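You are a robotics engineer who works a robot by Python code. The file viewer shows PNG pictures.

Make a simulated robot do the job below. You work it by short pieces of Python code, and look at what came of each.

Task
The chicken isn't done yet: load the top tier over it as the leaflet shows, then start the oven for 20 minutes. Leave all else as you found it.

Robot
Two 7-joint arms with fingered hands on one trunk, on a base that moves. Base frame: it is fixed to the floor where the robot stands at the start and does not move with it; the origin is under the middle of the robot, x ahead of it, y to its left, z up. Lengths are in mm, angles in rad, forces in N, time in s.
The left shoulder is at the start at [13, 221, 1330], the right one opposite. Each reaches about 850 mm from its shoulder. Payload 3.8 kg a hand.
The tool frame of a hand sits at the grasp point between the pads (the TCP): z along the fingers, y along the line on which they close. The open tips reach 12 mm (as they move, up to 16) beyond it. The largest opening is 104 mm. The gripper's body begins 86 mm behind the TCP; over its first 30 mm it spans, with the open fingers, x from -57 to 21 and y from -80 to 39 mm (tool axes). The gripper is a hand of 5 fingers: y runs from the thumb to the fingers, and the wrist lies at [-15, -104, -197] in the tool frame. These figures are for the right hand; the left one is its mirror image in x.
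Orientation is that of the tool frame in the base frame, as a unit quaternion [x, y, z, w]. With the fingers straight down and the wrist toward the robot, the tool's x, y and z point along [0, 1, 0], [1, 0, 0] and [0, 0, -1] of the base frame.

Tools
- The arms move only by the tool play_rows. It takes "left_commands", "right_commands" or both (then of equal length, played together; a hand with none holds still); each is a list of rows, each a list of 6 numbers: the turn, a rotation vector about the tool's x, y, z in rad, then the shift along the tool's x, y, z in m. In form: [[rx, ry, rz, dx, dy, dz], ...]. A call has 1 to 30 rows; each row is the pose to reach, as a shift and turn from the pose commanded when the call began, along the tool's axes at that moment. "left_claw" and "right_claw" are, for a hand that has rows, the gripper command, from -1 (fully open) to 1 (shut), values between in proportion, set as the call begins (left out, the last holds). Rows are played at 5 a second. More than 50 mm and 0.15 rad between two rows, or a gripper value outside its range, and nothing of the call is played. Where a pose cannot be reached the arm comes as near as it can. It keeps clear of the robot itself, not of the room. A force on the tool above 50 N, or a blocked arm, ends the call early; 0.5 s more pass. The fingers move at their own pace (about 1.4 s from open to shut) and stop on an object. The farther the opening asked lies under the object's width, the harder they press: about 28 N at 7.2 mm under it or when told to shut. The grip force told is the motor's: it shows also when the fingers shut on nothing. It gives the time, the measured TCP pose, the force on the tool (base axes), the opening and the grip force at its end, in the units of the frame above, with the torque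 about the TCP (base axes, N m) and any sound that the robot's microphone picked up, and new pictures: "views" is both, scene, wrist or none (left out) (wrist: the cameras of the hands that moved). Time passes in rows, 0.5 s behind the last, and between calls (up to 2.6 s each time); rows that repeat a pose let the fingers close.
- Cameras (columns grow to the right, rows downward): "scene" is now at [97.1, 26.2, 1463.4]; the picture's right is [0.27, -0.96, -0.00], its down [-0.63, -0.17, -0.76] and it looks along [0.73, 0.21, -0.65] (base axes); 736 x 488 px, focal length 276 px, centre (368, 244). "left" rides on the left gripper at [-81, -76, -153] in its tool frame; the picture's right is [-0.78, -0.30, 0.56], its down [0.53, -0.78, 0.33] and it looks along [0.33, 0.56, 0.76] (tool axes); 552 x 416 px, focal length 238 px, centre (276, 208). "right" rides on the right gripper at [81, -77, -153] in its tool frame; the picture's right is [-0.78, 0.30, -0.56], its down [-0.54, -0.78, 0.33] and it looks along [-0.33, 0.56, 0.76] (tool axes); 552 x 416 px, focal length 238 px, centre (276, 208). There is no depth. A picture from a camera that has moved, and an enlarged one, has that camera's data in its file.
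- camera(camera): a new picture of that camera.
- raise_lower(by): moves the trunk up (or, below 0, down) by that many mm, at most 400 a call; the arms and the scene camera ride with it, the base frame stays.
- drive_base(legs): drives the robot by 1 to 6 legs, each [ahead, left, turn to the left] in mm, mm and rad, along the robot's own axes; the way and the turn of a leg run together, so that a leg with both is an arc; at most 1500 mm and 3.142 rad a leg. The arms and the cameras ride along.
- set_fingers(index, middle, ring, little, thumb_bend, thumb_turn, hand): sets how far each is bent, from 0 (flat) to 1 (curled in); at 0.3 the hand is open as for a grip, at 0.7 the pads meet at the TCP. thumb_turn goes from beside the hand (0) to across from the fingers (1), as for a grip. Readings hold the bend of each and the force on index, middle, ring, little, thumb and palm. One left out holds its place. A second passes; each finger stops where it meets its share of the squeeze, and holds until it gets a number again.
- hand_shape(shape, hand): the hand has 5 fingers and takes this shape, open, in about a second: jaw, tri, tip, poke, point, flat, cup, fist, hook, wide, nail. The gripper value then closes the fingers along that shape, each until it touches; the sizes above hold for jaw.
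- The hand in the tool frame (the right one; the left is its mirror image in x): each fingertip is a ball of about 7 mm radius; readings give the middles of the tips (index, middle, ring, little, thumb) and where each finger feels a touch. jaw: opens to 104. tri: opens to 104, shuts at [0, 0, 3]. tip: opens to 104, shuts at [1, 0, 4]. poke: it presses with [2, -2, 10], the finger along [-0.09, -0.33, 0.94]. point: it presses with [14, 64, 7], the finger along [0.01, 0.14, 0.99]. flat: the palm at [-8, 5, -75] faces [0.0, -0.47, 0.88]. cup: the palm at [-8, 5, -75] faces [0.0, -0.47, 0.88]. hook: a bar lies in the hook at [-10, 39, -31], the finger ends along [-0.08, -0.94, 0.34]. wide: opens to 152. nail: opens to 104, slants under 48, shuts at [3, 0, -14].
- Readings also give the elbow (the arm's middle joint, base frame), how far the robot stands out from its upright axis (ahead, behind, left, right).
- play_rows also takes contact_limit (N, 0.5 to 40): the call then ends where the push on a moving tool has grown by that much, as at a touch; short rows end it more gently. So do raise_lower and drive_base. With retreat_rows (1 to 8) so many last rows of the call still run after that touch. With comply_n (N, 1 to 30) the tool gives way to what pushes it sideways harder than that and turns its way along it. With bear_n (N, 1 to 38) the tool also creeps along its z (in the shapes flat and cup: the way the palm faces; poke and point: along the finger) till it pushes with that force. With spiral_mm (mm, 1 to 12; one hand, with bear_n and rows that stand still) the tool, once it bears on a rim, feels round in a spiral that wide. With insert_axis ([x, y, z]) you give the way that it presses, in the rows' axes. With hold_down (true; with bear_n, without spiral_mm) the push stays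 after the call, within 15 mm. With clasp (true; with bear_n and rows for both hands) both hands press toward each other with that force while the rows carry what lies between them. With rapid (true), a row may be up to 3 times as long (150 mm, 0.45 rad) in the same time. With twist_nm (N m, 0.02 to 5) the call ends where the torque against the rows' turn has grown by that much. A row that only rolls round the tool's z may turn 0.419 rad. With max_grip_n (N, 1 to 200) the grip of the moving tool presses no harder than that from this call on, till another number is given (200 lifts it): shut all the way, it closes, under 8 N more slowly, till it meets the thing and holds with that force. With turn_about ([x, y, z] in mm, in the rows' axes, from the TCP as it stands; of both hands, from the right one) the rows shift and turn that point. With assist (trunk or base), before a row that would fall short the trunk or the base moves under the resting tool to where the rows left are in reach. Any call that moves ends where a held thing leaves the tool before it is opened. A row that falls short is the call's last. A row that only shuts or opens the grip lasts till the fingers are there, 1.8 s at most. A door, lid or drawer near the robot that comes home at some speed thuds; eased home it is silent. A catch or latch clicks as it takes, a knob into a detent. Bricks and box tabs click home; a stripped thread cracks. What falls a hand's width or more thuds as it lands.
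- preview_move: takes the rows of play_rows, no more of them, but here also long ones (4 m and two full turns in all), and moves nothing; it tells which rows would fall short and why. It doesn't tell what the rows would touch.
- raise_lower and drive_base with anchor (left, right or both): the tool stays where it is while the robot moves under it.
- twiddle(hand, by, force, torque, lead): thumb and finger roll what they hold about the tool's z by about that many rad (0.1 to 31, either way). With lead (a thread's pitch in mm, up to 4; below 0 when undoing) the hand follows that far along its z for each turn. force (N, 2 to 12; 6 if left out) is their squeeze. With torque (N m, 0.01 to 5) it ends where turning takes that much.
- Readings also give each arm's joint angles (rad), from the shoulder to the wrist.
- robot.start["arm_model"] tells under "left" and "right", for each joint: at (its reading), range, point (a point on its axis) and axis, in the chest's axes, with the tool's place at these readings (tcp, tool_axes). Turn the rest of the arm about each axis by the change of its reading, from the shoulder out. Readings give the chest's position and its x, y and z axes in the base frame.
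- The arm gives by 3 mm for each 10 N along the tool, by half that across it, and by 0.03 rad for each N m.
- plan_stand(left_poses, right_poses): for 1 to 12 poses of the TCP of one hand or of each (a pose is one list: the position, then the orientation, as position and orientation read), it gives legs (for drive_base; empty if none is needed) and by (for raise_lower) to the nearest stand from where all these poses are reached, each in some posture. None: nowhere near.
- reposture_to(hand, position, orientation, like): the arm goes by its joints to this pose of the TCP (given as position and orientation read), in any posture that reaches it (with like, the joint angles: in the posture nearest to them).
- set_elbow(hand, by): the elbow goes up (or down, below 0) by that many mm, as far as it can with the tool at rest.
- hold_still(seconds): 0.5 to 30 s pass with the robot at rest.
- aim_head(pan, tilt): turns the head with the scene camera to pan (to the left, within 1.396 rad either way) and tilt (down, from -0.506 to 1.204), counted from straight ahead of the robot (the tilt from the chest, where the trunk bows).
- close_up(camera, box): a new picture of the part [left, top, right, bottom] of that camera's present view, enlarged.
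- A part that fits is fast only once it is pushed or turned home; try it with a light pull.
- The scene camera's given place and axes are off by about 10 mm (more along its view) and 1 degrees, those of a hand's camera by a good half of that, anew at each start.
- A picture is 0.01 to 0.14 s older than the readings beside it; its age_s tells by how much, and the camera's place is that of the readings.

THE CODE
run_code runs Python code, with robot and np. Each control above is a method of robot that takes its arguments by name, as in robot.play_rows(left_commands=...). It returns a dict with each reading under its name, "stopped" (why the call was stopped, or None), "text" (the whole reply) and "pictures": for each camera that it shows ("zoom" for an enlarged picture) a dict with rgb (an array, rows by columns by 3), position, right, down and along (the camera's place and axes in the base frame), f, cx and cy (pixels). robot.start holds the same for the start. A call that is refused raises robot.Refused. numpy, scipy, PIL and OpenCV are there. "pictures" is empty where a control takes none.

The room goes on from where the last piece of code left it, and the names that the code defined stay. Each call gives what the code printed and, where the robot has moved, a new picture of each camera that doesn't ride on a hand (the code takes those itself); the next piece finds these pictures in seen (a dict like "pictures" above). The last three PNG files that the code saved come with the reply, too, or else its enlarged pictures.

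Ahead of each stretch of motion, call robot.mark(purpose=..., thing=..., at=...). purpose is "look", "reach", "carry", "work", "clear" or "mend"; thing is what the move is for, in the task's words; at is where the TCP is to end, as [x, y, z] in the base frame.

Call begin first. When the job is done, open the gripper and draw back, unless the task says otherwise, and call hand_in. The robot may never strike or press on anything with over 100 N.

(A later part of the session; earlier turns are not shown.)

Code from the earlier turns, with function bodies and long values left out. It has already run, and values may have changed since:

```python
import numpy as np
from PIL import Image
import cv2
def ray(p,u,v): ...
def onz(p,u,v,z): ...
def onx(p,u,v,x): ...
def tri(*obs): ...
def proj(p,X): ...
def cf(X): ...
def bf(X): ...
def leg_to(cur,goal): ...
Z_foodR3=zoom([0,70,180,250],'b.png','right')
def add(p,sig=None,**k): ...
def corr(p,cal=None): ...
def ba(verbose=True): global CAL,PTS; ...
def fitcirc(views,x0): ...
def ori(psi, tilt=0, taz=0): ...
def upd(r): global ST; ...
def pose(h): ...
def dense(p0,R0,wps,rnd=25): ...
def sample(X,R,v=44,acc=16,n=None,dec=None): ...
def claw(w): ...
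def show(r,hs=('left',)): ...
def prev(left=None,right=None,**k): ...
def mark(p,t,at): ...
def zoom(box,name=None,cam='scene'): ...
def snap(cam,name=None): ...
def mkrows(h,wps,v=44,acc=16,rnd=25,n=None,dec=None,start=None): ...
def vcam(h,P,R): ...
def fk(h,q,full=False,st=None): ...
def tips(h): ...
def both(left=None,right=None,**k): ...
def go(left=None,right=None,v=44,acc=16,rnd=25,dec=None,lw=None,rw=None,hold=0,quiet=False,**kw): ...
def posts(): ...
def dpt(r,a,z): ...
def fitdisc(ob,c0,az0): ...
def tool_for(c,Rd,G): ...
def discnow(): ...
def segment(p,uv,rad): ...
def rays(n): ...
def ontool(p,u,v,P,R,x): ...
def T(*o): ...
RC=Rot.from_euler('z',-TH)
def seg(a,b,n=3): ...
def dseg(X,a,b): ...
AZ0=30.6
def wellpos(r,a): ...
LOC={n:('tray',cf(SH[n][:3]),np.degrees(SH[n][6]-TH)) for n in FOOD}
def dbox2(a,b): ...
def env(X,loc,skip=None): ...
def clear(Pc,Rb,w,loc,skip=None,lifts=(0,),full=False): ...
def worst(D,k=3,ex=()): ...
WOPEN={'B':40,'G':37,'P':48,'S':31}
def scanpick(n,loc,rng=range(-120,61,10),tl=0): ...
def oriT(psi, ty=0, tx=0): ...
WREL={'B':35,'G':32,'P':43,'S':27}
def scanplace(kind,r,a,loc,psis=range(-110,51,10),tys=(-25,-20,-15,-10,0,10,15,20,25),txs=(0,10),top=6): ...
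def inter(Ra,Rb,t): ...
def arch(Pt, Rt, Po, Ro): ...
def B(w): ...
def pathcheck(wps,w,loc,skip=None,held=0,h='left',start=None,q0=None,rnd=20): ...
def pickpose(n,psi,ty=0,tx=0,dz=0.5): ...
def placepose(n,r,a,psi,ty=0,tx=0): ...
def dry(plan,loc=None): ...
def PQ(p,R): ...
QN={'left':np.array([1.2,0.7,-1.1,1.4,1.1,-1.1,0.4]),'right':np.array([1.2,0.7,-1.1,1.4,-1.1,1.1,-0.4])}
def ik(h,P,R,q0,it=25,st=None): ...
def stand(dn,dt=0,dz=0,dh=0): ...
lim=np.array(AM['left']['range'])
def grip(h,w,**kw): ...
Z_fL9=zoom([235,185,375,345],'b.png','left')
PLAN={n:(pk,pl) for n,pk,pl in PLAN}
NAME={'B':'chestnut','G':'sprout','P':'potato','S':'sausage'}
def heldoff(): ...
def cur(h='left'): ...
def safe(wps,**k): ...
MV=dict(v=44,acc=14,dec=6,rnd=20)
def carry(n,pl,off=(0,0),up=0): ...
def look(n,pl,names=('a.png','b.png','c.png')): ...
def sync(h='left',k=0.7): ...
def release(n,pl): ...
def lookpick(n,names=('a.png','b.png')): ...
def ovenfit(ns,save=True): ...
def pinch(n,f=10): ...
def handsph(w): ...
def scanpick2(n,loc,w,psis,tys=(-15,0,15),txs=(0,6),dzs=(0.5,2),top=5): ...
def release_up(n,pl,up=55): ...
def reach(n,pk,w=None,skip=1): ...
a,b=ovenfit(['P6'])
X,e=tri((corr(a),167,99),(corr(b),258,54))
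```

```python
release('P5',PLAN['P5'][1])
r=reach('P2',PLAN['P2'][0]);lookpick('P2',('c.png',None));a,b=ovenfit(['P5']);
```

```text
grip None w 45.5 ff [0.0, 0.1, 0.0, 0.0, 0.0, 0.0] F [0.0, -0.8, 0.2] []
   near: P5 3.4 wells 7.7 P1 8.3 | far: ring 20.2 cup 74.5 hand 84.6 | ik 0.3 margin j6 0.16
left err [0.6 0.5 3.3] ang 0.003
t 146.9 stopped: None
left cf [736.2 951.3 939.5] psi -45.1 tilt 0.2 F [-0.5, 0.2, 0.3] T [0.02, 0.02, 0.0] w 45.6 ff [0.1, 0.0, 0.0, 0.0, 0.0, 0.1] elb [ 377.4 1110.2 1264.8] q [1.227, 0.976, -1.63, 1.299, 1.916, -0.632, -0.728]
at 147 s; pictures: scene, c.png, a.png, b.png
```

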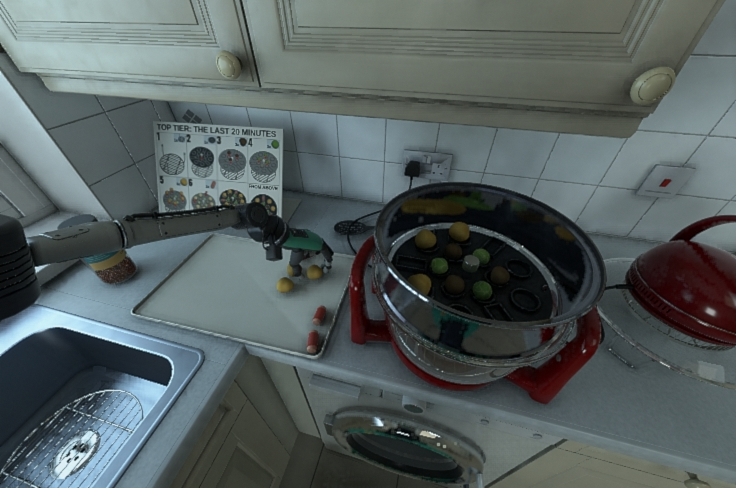

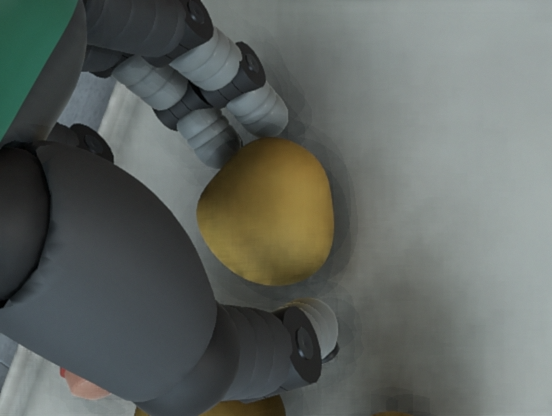

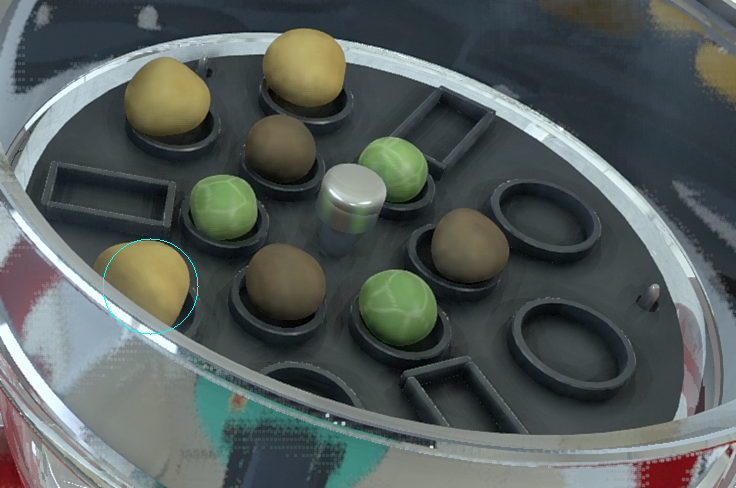

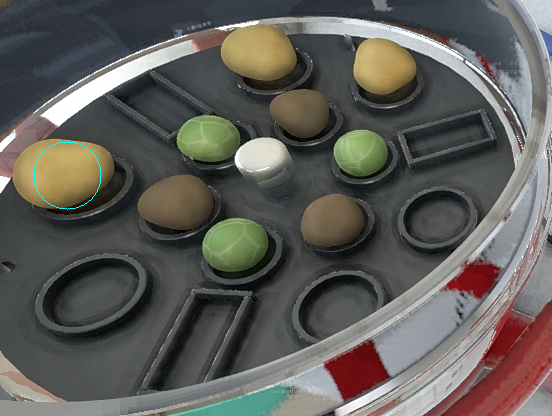

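```python
LOC['P5']=('oven',LOC['P5'][1]+[0,3,0],0)
pinch('P2');r=carry('P2',PLAN['P2'][1],off=(2,0),up=0.5);sync();print(heldoff());look('P2',PLAN['P2'][1],('a.png','b.png',None));
```

```text
grip None w 32.1 ff [4.4, 4.0, 0.0, 0.0, 8.6, 0.0] F [0.7, 0.6, -0.4] ['left_touch: [[-6.6, 17.4, 4.8], [6.9, 17.7, 5.4], -, -, [1.5, -20.4, 4.0]]']
off [ 0.8 -0.3] 10.3
   near: wells -3.3 P1 9.7 P4 18.5 | far: ring 19.1 ck 65.2 cup 66.5 | ik 0.5 margin j6 0.54
left err [ 0.6 -0.2 -1.3] ang 0.007
t 153.0 stopped: None
left cf [ 573.9  625.2 1109.9] psi -82.7 tilt 0.3 F [1.2, -0.6, 2.8] T [0.02, -0.01, -0.01] w 31.4 ff [4.4, 5.2, 0.0, 0.1, 9.4, 0.1] elb [ 452.2 1036.6 1328.8] q [1.583, 0.641, -1.639, 1.925, 1.674, -0.867, -0.209]
  > left_touch: [[-6.6, 17.6, 5.1], [6.7, 18.2, 4.1], -, -, [1.2, -18.5, 4.1]]
[ 3.2 -0.9]
at 153 s; pictures: scene, a.png, b.png
```

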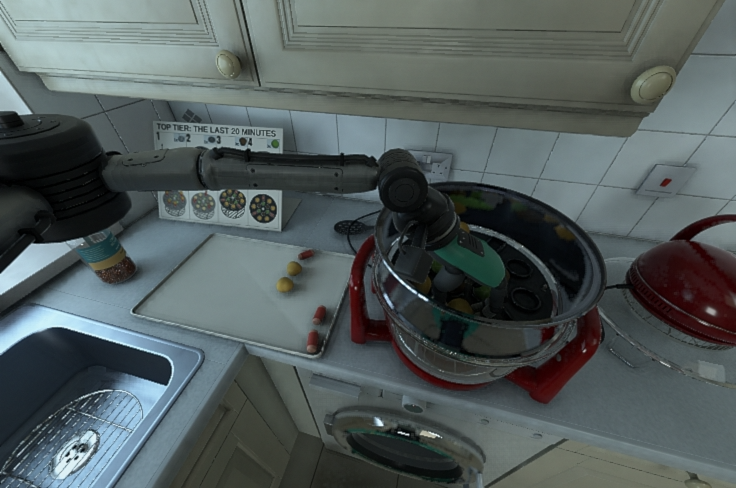

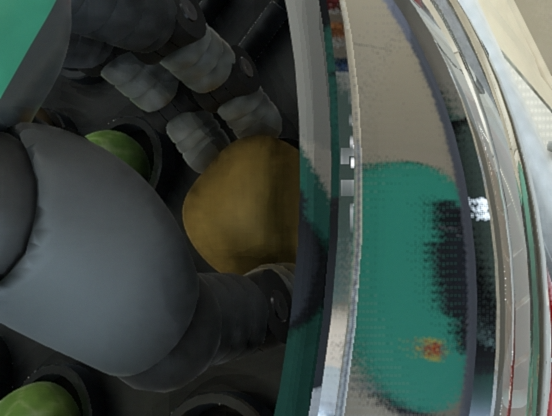

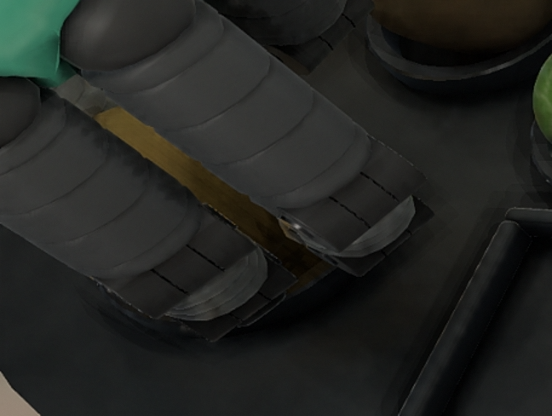

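```python
release('P2',PLAN['P2'][1])
r=reach('P4',PLAN['P4'][0]);lookpick('P4',('c.png',None));a,b=ovenfit(['P2']);
```

```text
grip None w 45.3 ff [0.0, 0.0, 0.0, 0.1, 0.0, 0.0] F [0.4, 0.1, 0.1] []
   near: P2 4.0 P1 7.5 wells 9.1 | far: ring 18.7 ck 62.6 cup 86.3 | ik 0.4 margin j6 0.54
left err [-1.3 -0.1 -1. ] ang 0.002
t 159.3 stopped: None
left cf [ 675.1 1002.6  936. ] psi -49.9 tilt 0.0 F [0.1, 0.2, 0.3] T [-0.01, -0.02, 0.0] w 45.7 ff [0.0, 0.0, 0.0, 0.0, 0.0, 0.1] elb [ 326.9 1147.4 1279.8] q [1.175, 1.189, -1.62, 1.442, 2.051, -0.656, -0.974]
at 159 s; pictures: scene, c.png, a.png, b.png
```

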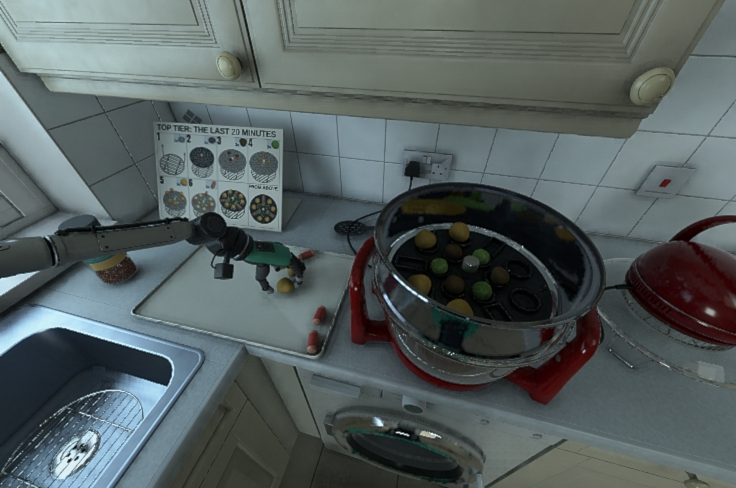

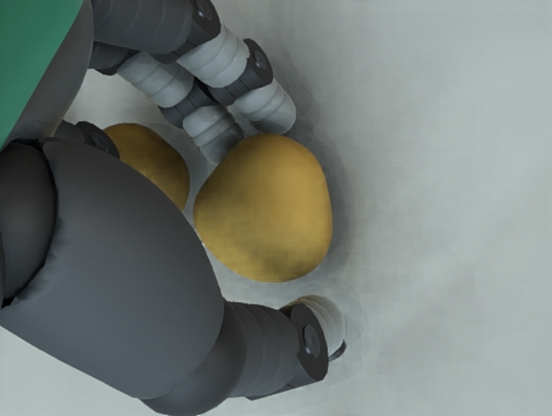

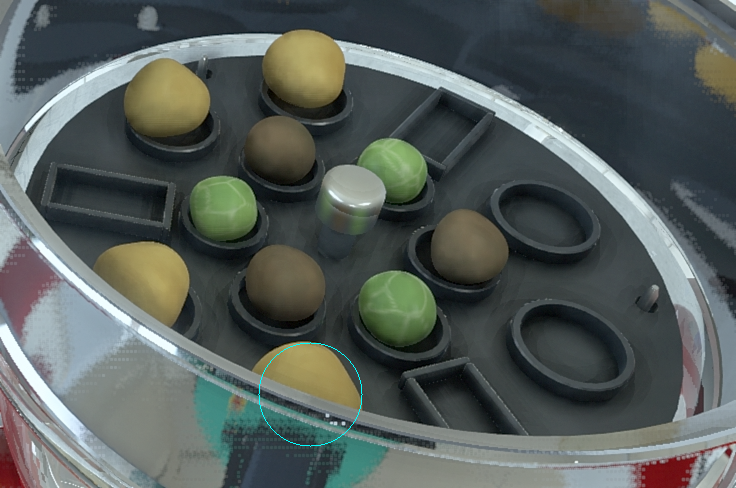

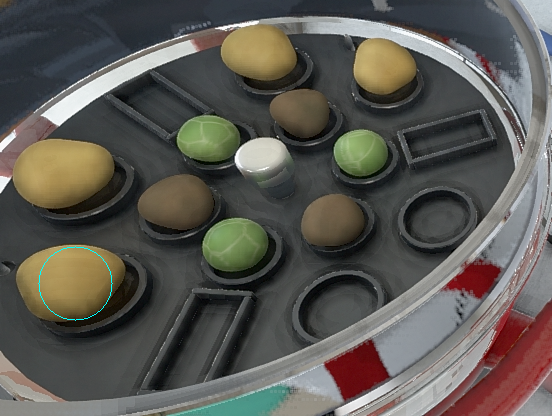

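```python
pinch('P4');r=carry('P4',PLAN['P4'][1],off=(1.5,0),up=-1);sync();print(heldoff());look('P4',PLAN['P4'][1],('a.png','b.png',None));
```

```text
grip None w 33.5 ff [3.8, 3.9, 0.0, 0.0, 7.8, 0.0] F [-0.2, -0.1, 0.3] ['left_touch: [[-6.8, 17.3, 1.5], [7.7, 18.8, 1.5], -, -, [0.0, -18.3, 2.2]]']
off [1.5 0.3] 9.5
   near: wells -4.8 P1 8.5 B3 19.5 | far: ring 19.8 cup 67.6 ck 82.7 | ik 0.4 margin j6 0.49
left err [-0.7  0.9 -0.7] ang 0.006
t 165.6 stopped: None
left cf [ 633.9  523.6 1109. ] psi -30.1 tilt 0.3 F [-0.4, 0.0, 0.2] T [-0.04, 0.03, -0.01] w 31.2 ff [4.0, 4.3, 0.0, 0.1, 8.4, 0.0] elb [ 494.8  910.7 1350.5] q [1.677, 0.182, -1.724, 1.682, 1.065, -1.091, 1.148]
  > left_touch: [[-7.0, 16.7, 3.3], [8.6, 18.7, 3.2], -, -, [1.4, -18.8, 3.5]]
[ 1.6 -0.3]
at 166 s; pictures: scene, a.png, b.png
```

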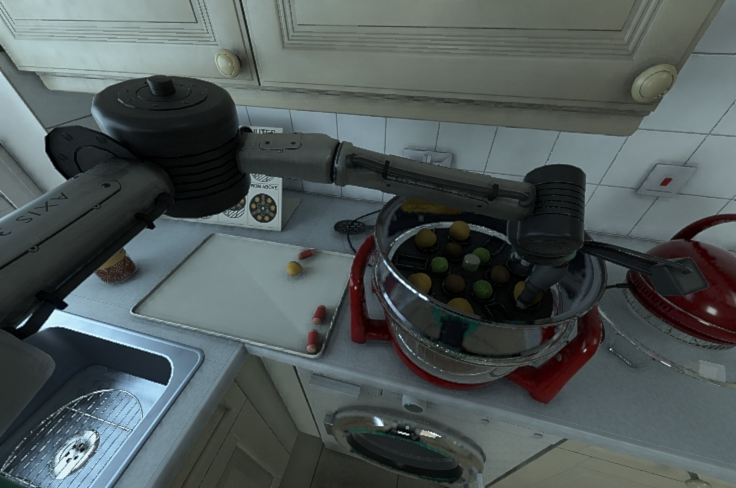

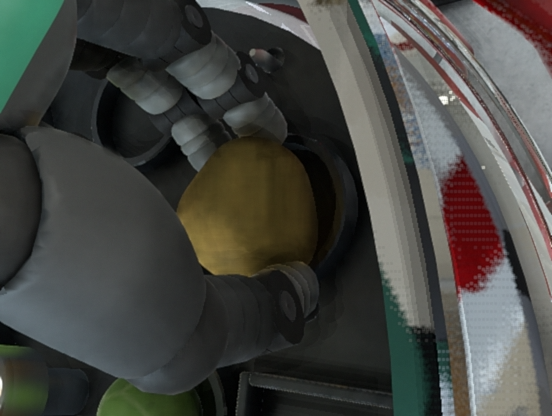

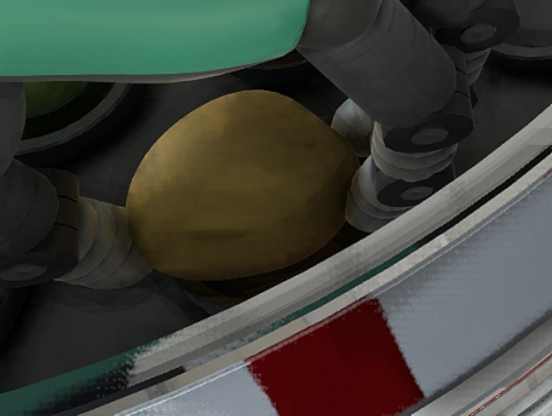

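```python
PLAN['P1']=((-25,0,0,0),(96,292,0,12))
release('P4',PLAN['P4'][1])
r=reach('P1',PLAN['P1'][0]);lookpick('P1',('c.png',None));a,b=ovenfit(['P4']);
```

```text
grip None w 45.8 ff [0.0, 0.0, 0.0, 0.0, 0.0, 0.0] F [0.9, 0.1, 0.3] []
   near: P4 4.3 wells 8.0 S1 10.8 | far: ring 18.8 cup 66.8 ck 100.9 | ik 0.4 margin j6 0.47
left err [2.4 1.4 1.2] ang 0.005
t 172.3 stopped: None
left cf [ 733.3 1006.8  938.9] psi -25.2 tilt 0.2 F [1.2, 0.5, 0.8] T [-0.03, 0.03, -0.03] w 46.1 ff [0.1, 0.1, 0.0, 0.0, 0.0, 0.1] elb [ 352.8 1130.9 1275.6] q [1.264, 1.089, -1.709, 1.389, 1.644, -0.496, -0.22]
at 172 s; pictures: scene, c.png, a.png, b.png
```

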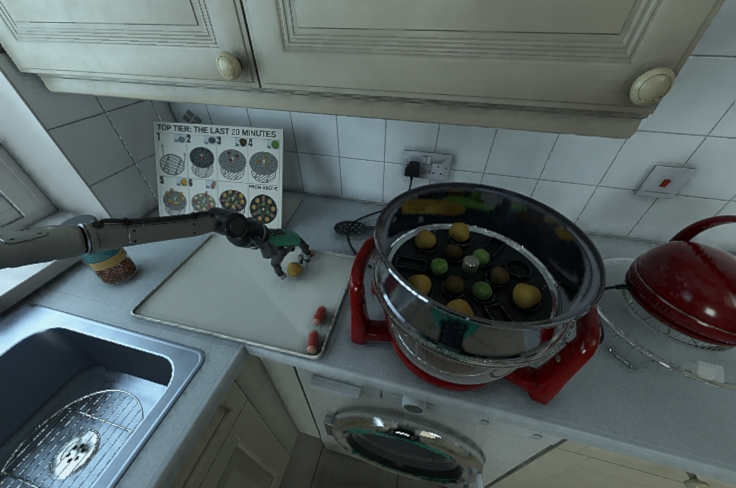

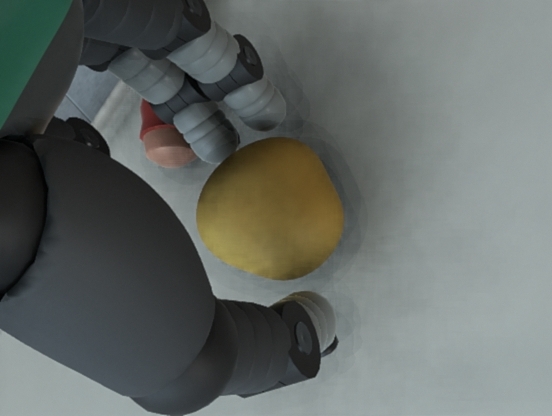

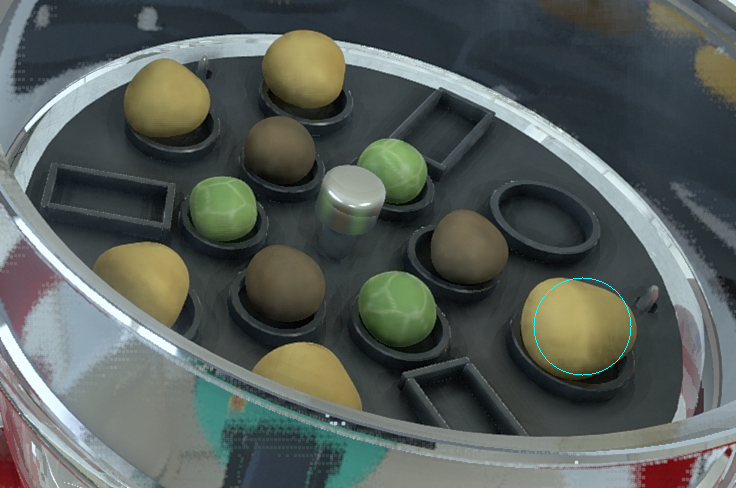

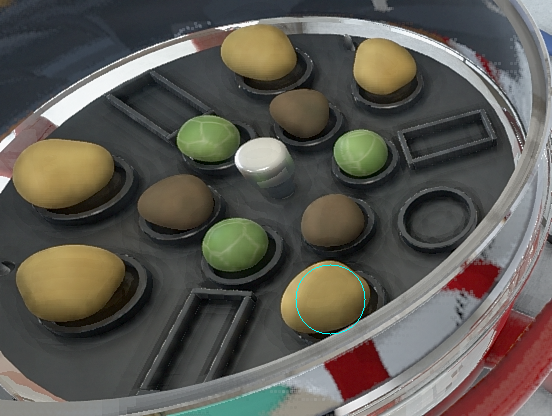

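```python
pinch('P1');r=carry('P1',PLAN['P1'][1],off=(1,0),up=0);sync();print(heldoff());look('P1',PLAN['P1'][1],('a.png','b.png',None));
```

```text
grip None w 31.6 ff [4.1, 2.6, 0.0, 0.1, 7.0, 0.0] F [-0.3, 0.4, 1.1] ['left_touch: [[-8.3, 18.2, 5.7], [8.1, 17.3, 4.8], -, -, [-1.1, -19.7, 4.2]]']
off [-0.5 -0.5] 9.5
   near: wells -3.6 P4 13.1 S1 13.7 | far: ring 18.8 cup 62.4 ck 100.7 | ik 0.5 margin j6 0.40
left err [-0.4  0.1  0.9] ang 0.002
t 178.7 stopped: None
left cf [ 706.9  524.5 1111.7] psi 0.1 tilt 12.0 F [0.7, 0.9, 3.0] T [0.0, -0.04, 0.02] w 30.2 ff [4.1, 3.7, 0.1, 0.1, 6.8, 0.1] elb [ 495.5  887.5 1341. ] q [1.62, 0.106, -1.703, 1.443, 0.991, -1.161, 1.574]
  > left_touch: [[-8.5, 17.6, 5.6], [7.2, 16.8, 5.0], -, -, [-1.3, -20.6, 4.5]]
[-0.5 -0.5]
at 179 s; pictures: scene, a.png, b.png
```

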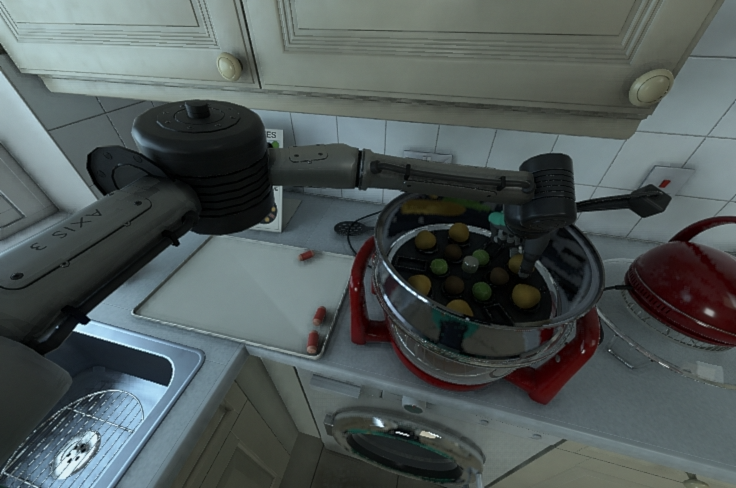

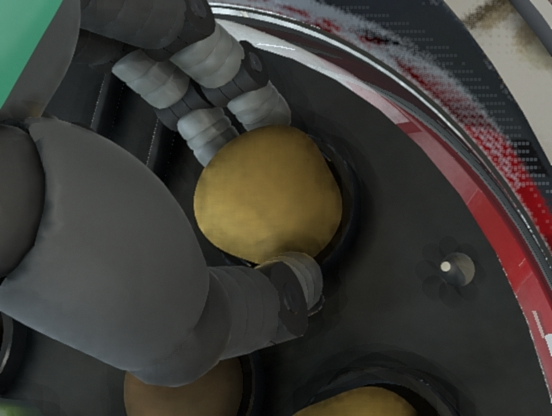

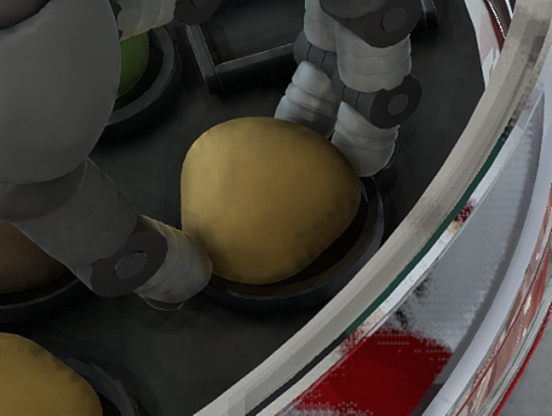

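```python
def plane(p,a,b):
    q=corr(p);o,d1=ray(q,*a);_,d2=ray(q,*b);n=np.cross(d1,d2);return o,n/np.linalg.norm(n)
def line_at(pl,nval):
    A=[p[1] for p in pl]+[bf([1,0,0])];b=[p[0]@p[1] for p in pl]+[nval];return cf(np.linalg.lstsq(np.array(A),np.array(b),rcond=None)[0])
zs=zoom([295,300,350,365],'a.png')
big=lambda p,box,k,nm:Image.fromarray(p['rgb']).crop(box).resize(((box[2]-box[0])*k,(box[3]-box[1])*k),Image.BICUBIC).save(nm)
big(Z_fL9,(200,10,420,130),4,'b.png');big(Z_foodR3,(140,250,300,416),4,'c.png')
q=corr(zs);print([proj(q,bf(x)).round().tolist() for x in([560,856,920],[620,858,920],LOC['S3'][1],LOC['S2'][1])])
q=corr(Z_fL9);print([((proj(q,bf(x))-[200,10])*4).round().tolist() for x in([560,856,920],[620,858,920])])
q=corr(Z_foodR3);print([((proj(q,bf(x))-[140,250])*4).round().tolist() for x in([560,856,920],[620,858,920])])
```

```text
[[383.0, 351.0], [453.0, 165.0], [299.0, 314.0], [348.0, 119.0]]
[[596.0, 93.0], [169.0, 111.0]]
[[340.0, 542.0], [526.0, 303.0]]
at 179 s; pictures: a.png, b.png, c.png
```

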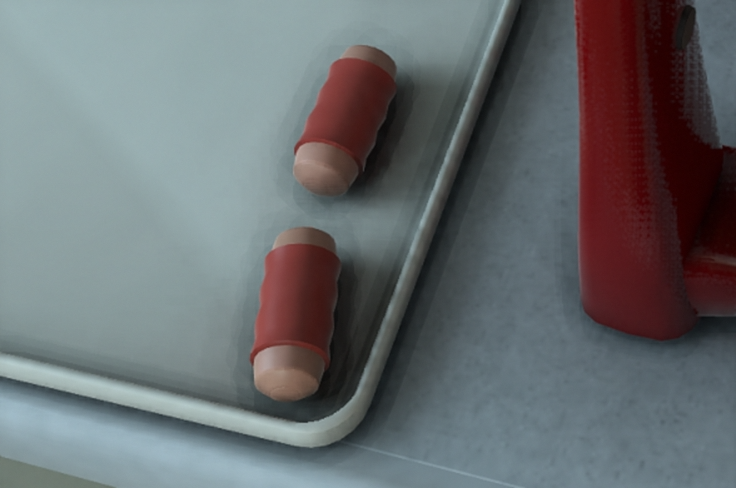

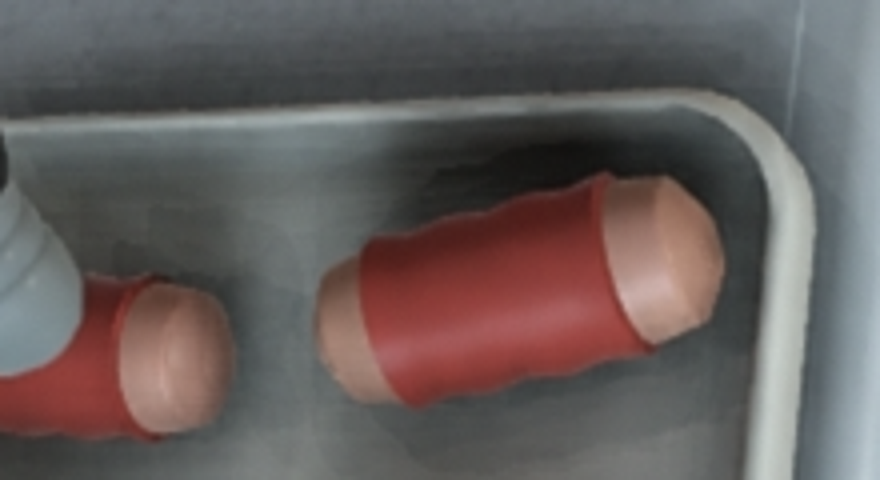

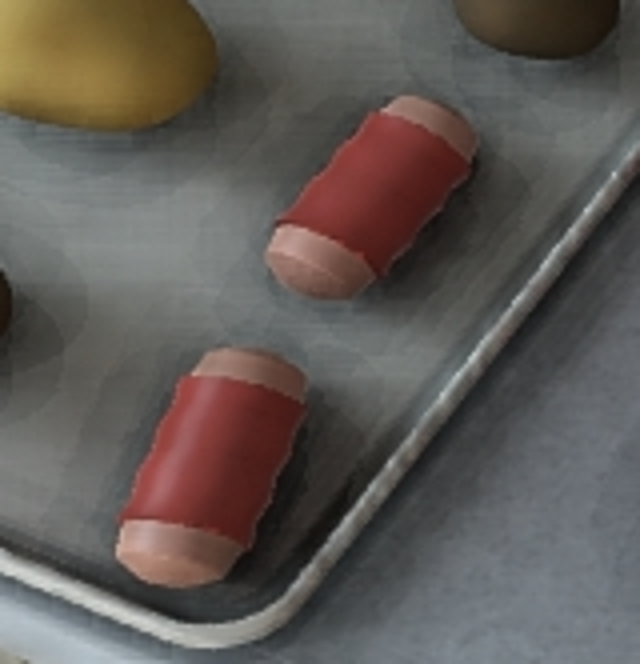

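```python
l=dict(LOC);l['P1']=('oven',wellpos(96,292)+[0,0,18.5],0)
def spick(n,psi,ty,tx,dz,ox=0,oy=0):
    R=oriT(psi,ty,tx);ax=(RC*ori(psi)).apply([ox,oy,0]);return LOC[n][1]+[0,0,dz]-ax-(RC*R).apply([0,0,3.5]),R
def splace(a,psi,ty,tx,h,ox=0):
    R=oriT(psi,ty,tx);ax=(RC*ori(psi)).apply([ox,0,0]);return wellpos(100,a)+[0,0,h]-ax-(RC*R).apply([0,0,3.5]),R
def margin(P,R):
    q=QN['left']
    for _ in range(8): q,e=ik('left',bf(P),R,q)
    mg=np.minimum(q-lim[:,0],lim[:,1]-q);return 'ik %.0f j%d %.2f'%(e,mg.argmin()+1,mg.min())
for n,psi in(('S3',-73),('S2',-88),('S1',46),('S1',-134)):
    for ty,tx,dz,oy in((0,0,1,0),(0,6,1.5,1.5),(0,6,2,1.5),(-8,6,2,1.5),(-8,0,1.5,0),(8,0,1.5,0),(8,6,2,1)):
        P_,R_=spick(n,psi,ty,tx,dz,0,oy);print(n,psi,ty,tx,dz,oy,worst(clear(P_,R_,29,l,n,(0,8,16,30,60)),4),margin(P_,R_))
for a,psi,opts in((90,0.6,[(-12,0,4),(-15,0,3),(-18,0,3),(-18,0,0)]),(210,-59.4,[(0,0,0),(0,6,0)]),(330,60.6,[(0,0,0),(10,0,0),(15,0,0),(10,6,0),(15,6,-3)]),(330,-119.4,[(-15,0,3),(-20,0,3),(-20,-8,3),(-25,-8,3)])):
    for ty,tx,ox in opts:
        P_,R_=splace(a,psi,ty,tx,16,ox);back=-(RC*R_).apply([0,0,1]);D=clear(P_,R_,25,l,None,[back*k for k in(0,12,25,50)])
        print(a,psi,ty,tx,ox,worst(D,3,('ring','cup','ck')),'|',worst({k:D[k] for k in('ring','cup','ck')}),margin(P_,R_))
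```

```text
S3 -73 0 0 1 0 rim -3.5 tray 2.8 S2 27.4 hand 32.8 ik 0 j4 0.63
S3 -73 0 6 1.5 1.5 rim -0.4 tray 0.7 S2 26.9 hand 38.0 ik 0 j4 0.66
S3 -73 0 6 2 1.5 rim 0.1 tray 1.2 S2 26.9 hand 38.0 ik 0 j4 0.66
S3 -73 -8 6 2 1.5 rim -1.1 tray 1.2 S2 27.3 hand 39.3 ik 0 j4 0.56
S3 -73 -8 0 1.5 0 rim -4.2 tray 3.3 S2 27.5 hand 34.1 ik 0 j4 0.53
S3 -73 8 0 1.5 0 rim -2.3 tray 3.3 S2 24.7 hand 32.0 ik 0 j4 0.74
S3 -73 8 6 2 1 rim 1.0 tray 1.2 S2 25.3 hand 36.5 ik 0 j4 0.77
S2 -88 0 0 1 0 tray 2.6 rim 2.7 S3 26.6 hand 28.0 ik 0 j6 0.87
S2 -88 0 6 1.5 1.5 tray 0.6 rim 5.5 S3 26.2 hand 33.0 ik 0 j6 0.84
S2 -88 0 6 2 1.5 tray 1.1 rim 5.8 S3 26.2 hand 32.9 ik 0 j6 0.84
S2 -88 -8 6 2 1.5 tray 1.1 rim 5.1 S3 26.1 hand 33.2 ik 0 j4 0.93
S2 -88 -8 0 1.5 0 rim 2.5 tray 3.2 S3 26.7 hand 28.5 ik 0 j4 0.88
S2 -88 8 0 1.5 0 rim 2.5 tray 3.2 S3 26.8 hand 27.8 ik 0 j6 0.70
S2 -88 8 6 2 1 tray 1.1 rim 4.7 S3 26.7 hand 32.2 ik 0 j6 0.68
S1 46 0 0 1 0 rim -0.9 tray 2.7 hand 62.7 cup 77.9 ik 0 j6 0.80
S1 46 0 6 1.5 1.5 tray 0.6 rim 1.9 hand 43.6 ring 81.3 ik 0 j6 0.78
S1 46 0 6 2 1.5 tray 1.1 rim 2.3 hand 43.7 ring 81.3 ik 0 j6 0.78
S1 46 -8 6 2 1.5 tray 1.2 rim 1.3 hand 38.0 ring 66.2 ik 0 j6 0.70
S1 46 -8 0 1.5 0 rim -1.4 tray 3.3 hand 57.2 cup 67.0 ik 0 j6 0.72
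S1 46 8 0 1.5 0 rim 0.4 tray 3.3 hand 69.6 leaf 88.0 ik 0 j6 0.90
S1 46 8 6 2 1 tray 1.2 rim 3.2 hand 50.5 ring 89.8 ik 0 j6 0.89
S1 -134 0 0 1 0 tray 2.7 leaf 3.0 rim 4.7 cup 53.1 ik 98 j4 0.00
S1 -134 0 6 1.5 1.5 leaf -20.9 tray 0.6 rim 2.7 cup 64.5 ik 119 j4 0.00
S1 -134 0 6 2 1.5 leaf -20.8 tray 1.1 rim 3.1 cup 64.0 ik 119 j4 0.00
S1 -134 -8 6 2 1.5 leaf -12.2 tray 1.2 rim 3.2 cup 63.9 ik 104 j4 0.11
S1 -134 -8 0 1.5 0 tray 3.3 rim 4.9 leaf 9.9 cup 52.4 ik 87 j4 0.00
S1 -134 8 0 1.5 0 tray 3.3 rim 4.9 leaf 8.1 cup 56.6 ik 102 j6 0.22
S1 -134 8 6 2 1 leaf -11.4 tray 1.2 rim 3.0 cup 68.0 ik 122 j6 0.12
90 0.6 -12 0 4 P6 1.0 wells 1.6 P5 4.4 | ring 7.7 cup 100.8 ck 183.2 ik 0 j6 0.28
90 0.6 -15 0 3 P6 0.6 wells 1.3 P5 4.4 | ring 9.9 cup 100.8 ck 181.0 ik 0 j6 0.26
90 0.6 -18 0 3 P6 0.1 wells 1.0 P5 3.9 | ring 13.1 cup 100.9 ck 179.3 ik 0 j6 0.24
90 0.6 -18 0 0 P6 0.3 wells 1.0 P5 5.2 | ring 10.1 cup 100.9 ck 180.7 ik 0 j6 0.24
210 -59.4 0 0 0 wells 3.0 P4 6.5 disc 7.3 | ring 22.7 cup 163.2 ck 184.6 ik 0 j4 0.61
210 -59.4 0 6 0 wells 1.7 disc 4.9 P2 7.8 | ring 21.6 cup 169.5 ck 194.9 ik 0 j4 0.54
330 60.6 0 0 0 wells 3.0 disc 7.3 P1 10.1 | cup -19.0 ck 4.1 ring 22.7 ik 133 j2 0.00
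330 60.6 10 0 0 wells 1.8 disc 7.4 P1 8.2 | ck -5.1 cup 2.0 ring 28.3 ik 0 j2 0.07
330 60.6 15 0 0 wells 1.3 disc 6.7 P1 7.3 | ck 4.1 cup 18.5 ring 29.4 ik 0 j2 0.16
330 60.6 10 6 0 wells 1.7 disc 5.0 P1 5.7 | ck 6.1 cup 15.5 ring 29.1 ik 0 j2 0.01
330 60.6 15 6 -3 wells 1.7 P1 2.8 disc 5.1 | ck 14.7 ring 32.7 cup 33.2 ik 0 j2 0.11
330 -119.4 -15 0 3 wells 1.3 P1 3.0 disc 6.7 | cup -35.7 ring 9.9 ck 117.8 ik 0 j2 0.31
330 -119.4 -20 0 3 wells 0.8 P1 1.9 disc 5.9 | cup -19.2 ring 15.3 ck 123.9 ik 0 j2 0.41
330 -119.4 -20 -8 3 P1 -2.6 wells -1.0 disc 3.1 | cup -6.6 ring 13.6 ck 120.3 ik 0 j2 0.42
330 -119.4 -25 -8 3 P1 -3.7 wells -1.3 disc 2.4 | cup 10.0 ring 19.0 ck 127.9 ik 0 j2 0.50
at 179 s; pictures: none, as the robot has not moved
```

```python
WREL['S']=27;WOPEN['S']=29
def reachP(n,Pt,Rt,w,skip=1):
    wp=B(arch(Pt,Rt,*cur())[::-1][skip:])
    _,D=pathcheck(wp,w,LOC,n)
    assert min(D[k] for k in('ring','cup','ck','hand','leaf'))>6 and safe(wp,**MV)
    mark('reach',NAME[n[0]]+' on the baking tray',bf(Pt))
    r=go(left=wp,lw=w,**MV);sync();return r
release_up('P1',PLAN['P1'][1]);sync()
Pt,Rt=spick('S3',-73,6,6,2,0,1)
r=reachP('S3',Pt+[0,0,14],Rt,29,skip=2);lookpick('S3');zoom([385,215,565,335],'c.png');
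```

```text
None 46.0 [-1.3 -0.3 -1.6]
   near: rim 13.8 S2 30.2 P1 35.0 | far: ring 30.1 hand 37.1 cup 63.3 | ik 0.4 margin j4 0.38
left err [ 0.2 -0.6 -0.5] ang 0.009
t 186.1 stopped: None
left cf [562.  881.9 943.4] psi -72.2 tilt 8.4 F [-0.2, 0.9, -0.1] T [-0.02, -0.03, 0.01] w 28.7 ff [0.0, 0.0, 0.0, 0.0, 0.0, 0.1] elb [ 308.4 1155.1 1283.1] q [1.22, 1.267, -1.754, 1.82, 2.161, -0.679, -1.176]
at 186 s; pictures: scene, a.png, b.png, c.png
```

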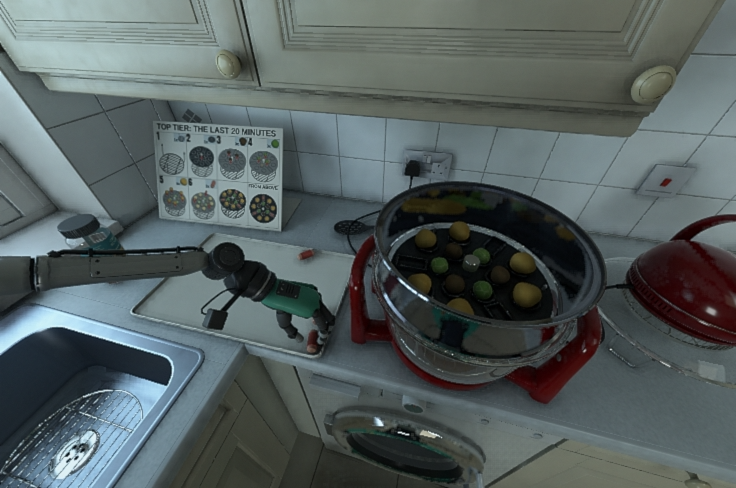

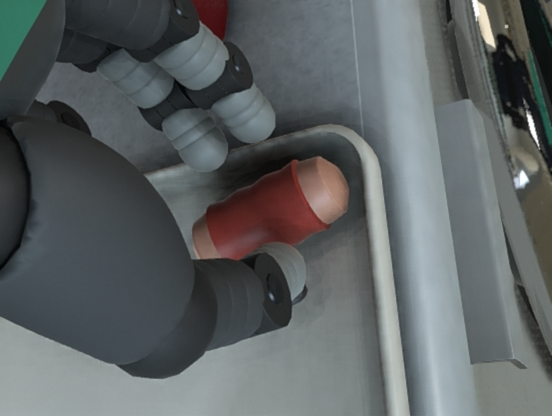

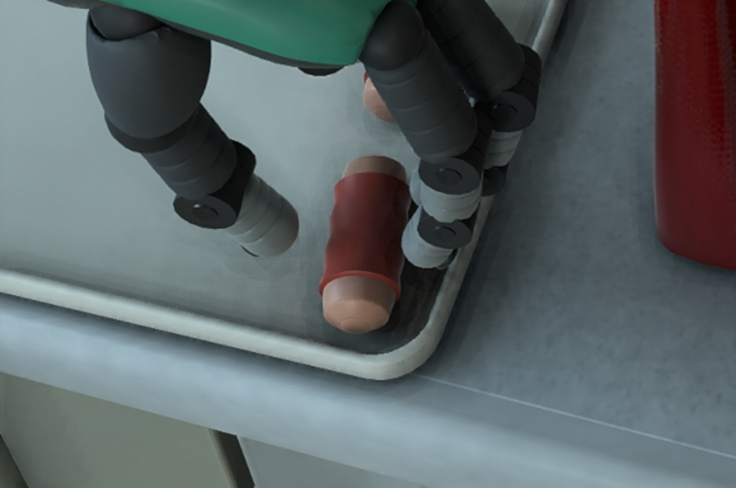

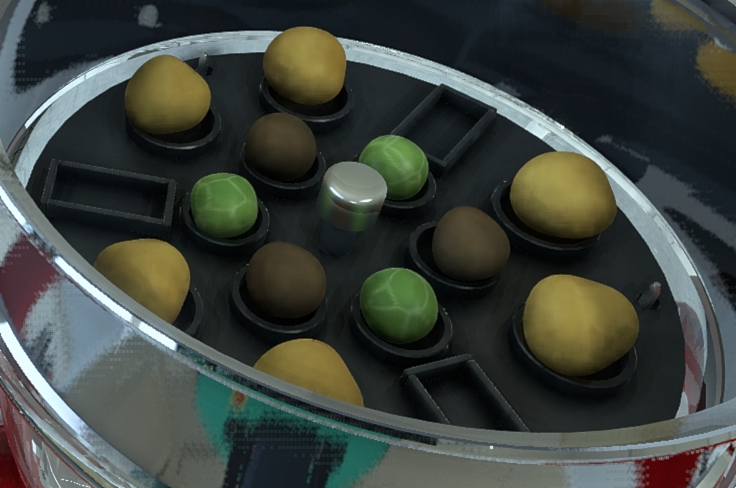

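```python
mark('reach','sausage on the baking tray',bf(Pt))
r=go(left=B([(Pt,Rt)]),v=5,acc=5,contact_limit=3);
r=pinch('S3');print(r['left_fingertips']);zs=lookpick('S3')
```

```text
left err [-0.6 -1.3  1. ] ang 0.003
t 187.7 stopped: stopped in row 4 (left hand): the force on the tool changed by as much as was asked; the commanded pose now lies on the row's line, as far along as the tool got
left cf [561.3 881.2 930.9] psi -72.8 tilt 8.4 F [-0.4, 0.2, 0.9] T [0.02, -0.02, 0.0] w 29.7 ff [0.6, 0.0, 0.0, 0.1, 0.0, 0.0] elb [ 314.5 1156.3 1276.5] q [1.189, 1.246, -1.751, 1.794, 2.175, -0.668, -1.211]
  > left_touch: [[-4.0, 24.0, 12.6], -, -, -, -]
grip None w 16.9 ff [2.1, 3.5, 0.0, 0.0, 5.7, 0.1] F [0.1, 0.0, 0.0] ['left_touch: [[-8.1, 9.8, 5.9], [8.4, 9.3, 4.0], -, -, [0.4, -11.4, 4.2]]']
off [-1.4 -0.2] 9.6
[[-8.4, 14.9, 4.2], [7.7, 13.7, 4.1], [25.0, -6.8, -56.7], [36.4, -7.9, -63.0], [-0.7, -16.8, 2.8]]
at 189 s; pictures: scene, a.png, b.png
```

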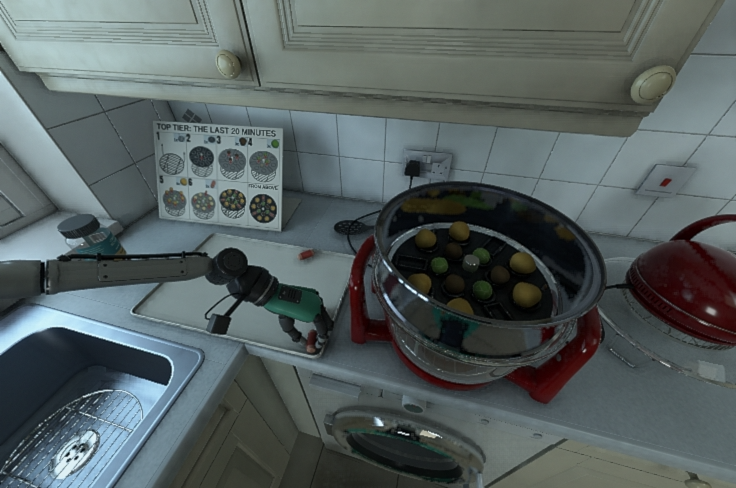

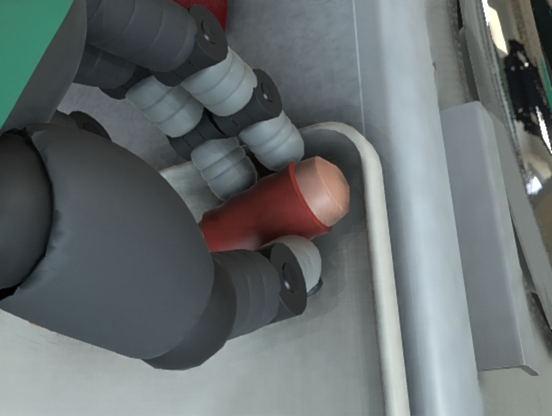

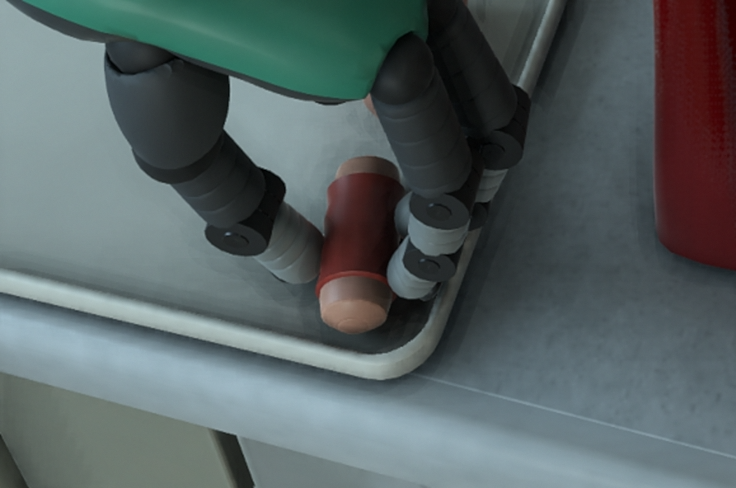

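```python
def inhand(n):
    P,R=pose('left');az=np.radians(LOC[n][2]);a=R.inv().apply(bf([np.cos(az),np.sin(az),0]))
    return R.inv().apply(bf(LOC[n][1])-P),a*np.sign(a[0])
def slotpose(a,psi,ty,tx,h,G,rr=100):
    R=oriT(psi,ty,tx);v=(RC*R).apply(G[1]);d=(a+AZ0-30-np.degrees(np.arctan2(v[1],v[0]))+90)%180-90
    R=oriT(psi+d,ty,tx);v=(RC*R).apply(G[1]);print('psi %.1f pitch %.1f'%(psi+d,np.degrees(np.arcsin(v[2]))))
    return wellpos(rr,a)+[0,0,h]-(RC*R).apply(G[0]),R
def carryP(n,Po,Ro,wp=None):
    w=B(wp or arch(*cur(),Po,Ro)[1:])
    _,D=pathcheck(w,18,LOC,n,held=10)
    assert min(D[k] for k in('ring','cup','ck','hand','leaf'))>6 and safe(w,**MV)
    mark('carry',NAME[n[0]]+' into its slot on the top tier',bf(Po))
    r=go(left=w,**MV);sync();return r
GS=inhand('S3');print(GS[0],GS[1].round(3).tolist())
Po,Ro=slotpose(210,-59.4,5,0,13,GS)
r=carryP('S3',Po+[0,0,10],Ro);zz=look('S3',(100,210))
```

```text
[ 1.3 -0.6  6.4] [0.994, -0.003, -0.105]
psi -59.6 pitch 1.0
   near: rim 2.8 wells 7.5 P4 11.8 | far: ring 25.1 hand 38.8 ck 128.0 | ik 0.4 margin j4 0.46
left err [-0.2  0.7 -0.7] ang 0.003
t 193.7 stopped: None
left cf [ 583.8  562.1 1114. ] psi -59.5 tilt 5.1 F [0.1, 0.2, -0.9] T [0.01, 0.0, -0.03] w 16.3 ff [3.3, 4.7, 0.0, 0.2, 8.4, 0.1] elb [ 479.5  985.9 1345.5] q [1.658, 0.44, -1.71, 1.862, 1.395, -0.827, 0.497]
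  > left_touch: [[-8.0, 9.2, 5.6], [8.9, 10.5, 4.8], -, -, [-0.4, -10.1, 2.8]]
at 194 s; pictures: scene, a.png, b.png, c.png
```

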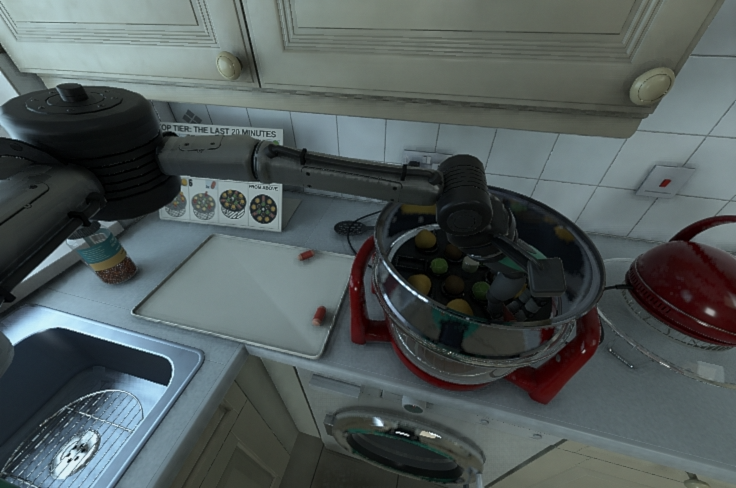

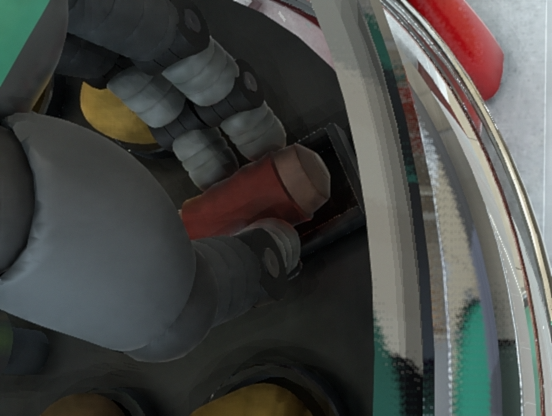

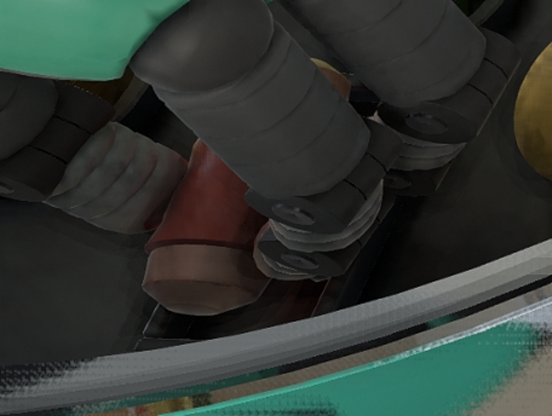

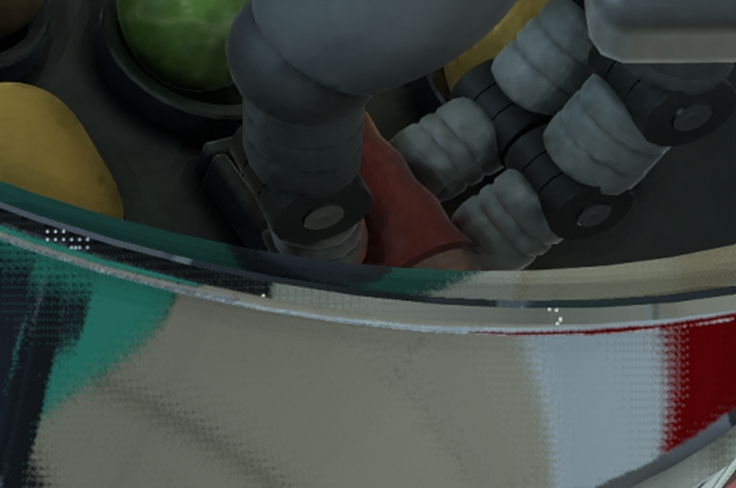

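```python
def overlay(p,a,G,name,k=1.5):
    q=corr(p);im=np.clip(255*(p['rgb']/255.)**0.6,0,255).astype(np.uint8);im=cv2.resize(im,None,fx=k,fy=k,interpolation=cv2.INTER_CUBIC)
    u=np.array([np.cos(np.radians(a+AZ0-30)),np.sin(np.radians(a+AZ0-30)),0]);v=np.array([-u[1],u[0],0]);c=wellpos(100,a)+[0,0,8.5]
    def poly(P,col): cv2.polylines(im,[np.round(proj(q,np.array(P))*k).astype(np.int32)],True,col,1,cv2.LINE_AA)
    poly([bf(c+s*27*u+t*12.5*v) for s,t in((1,1),(1,-1),(-1,-1),(-1,1))],(0,255,255))
    if G is not None:
        P,R=pose('left');cc=P+R.apply(G[0]);ax=R.apply(G[1]);e1=np.cross(ax,[0,0,1]);e1/=np.linalg.norm(e1);e2=np.cross(ax,e1)
        for s,rr in((-23,3),(-14,10.8),(14,10.8),(23,3)): poly([cc+s*ax+rr*(np.cos(t)*e1+np.sin(t)*e2) for t in np.linspace(0,6.28,30)],(255,255,0))
    Image.fromarray(im).save(name)
for p,nm in zip(zz,('a.png','b.png','c.png')): overlay(p,210,GS,nm)
```

```text
at 194 s; pictures: a.png, b.png, c.png
```

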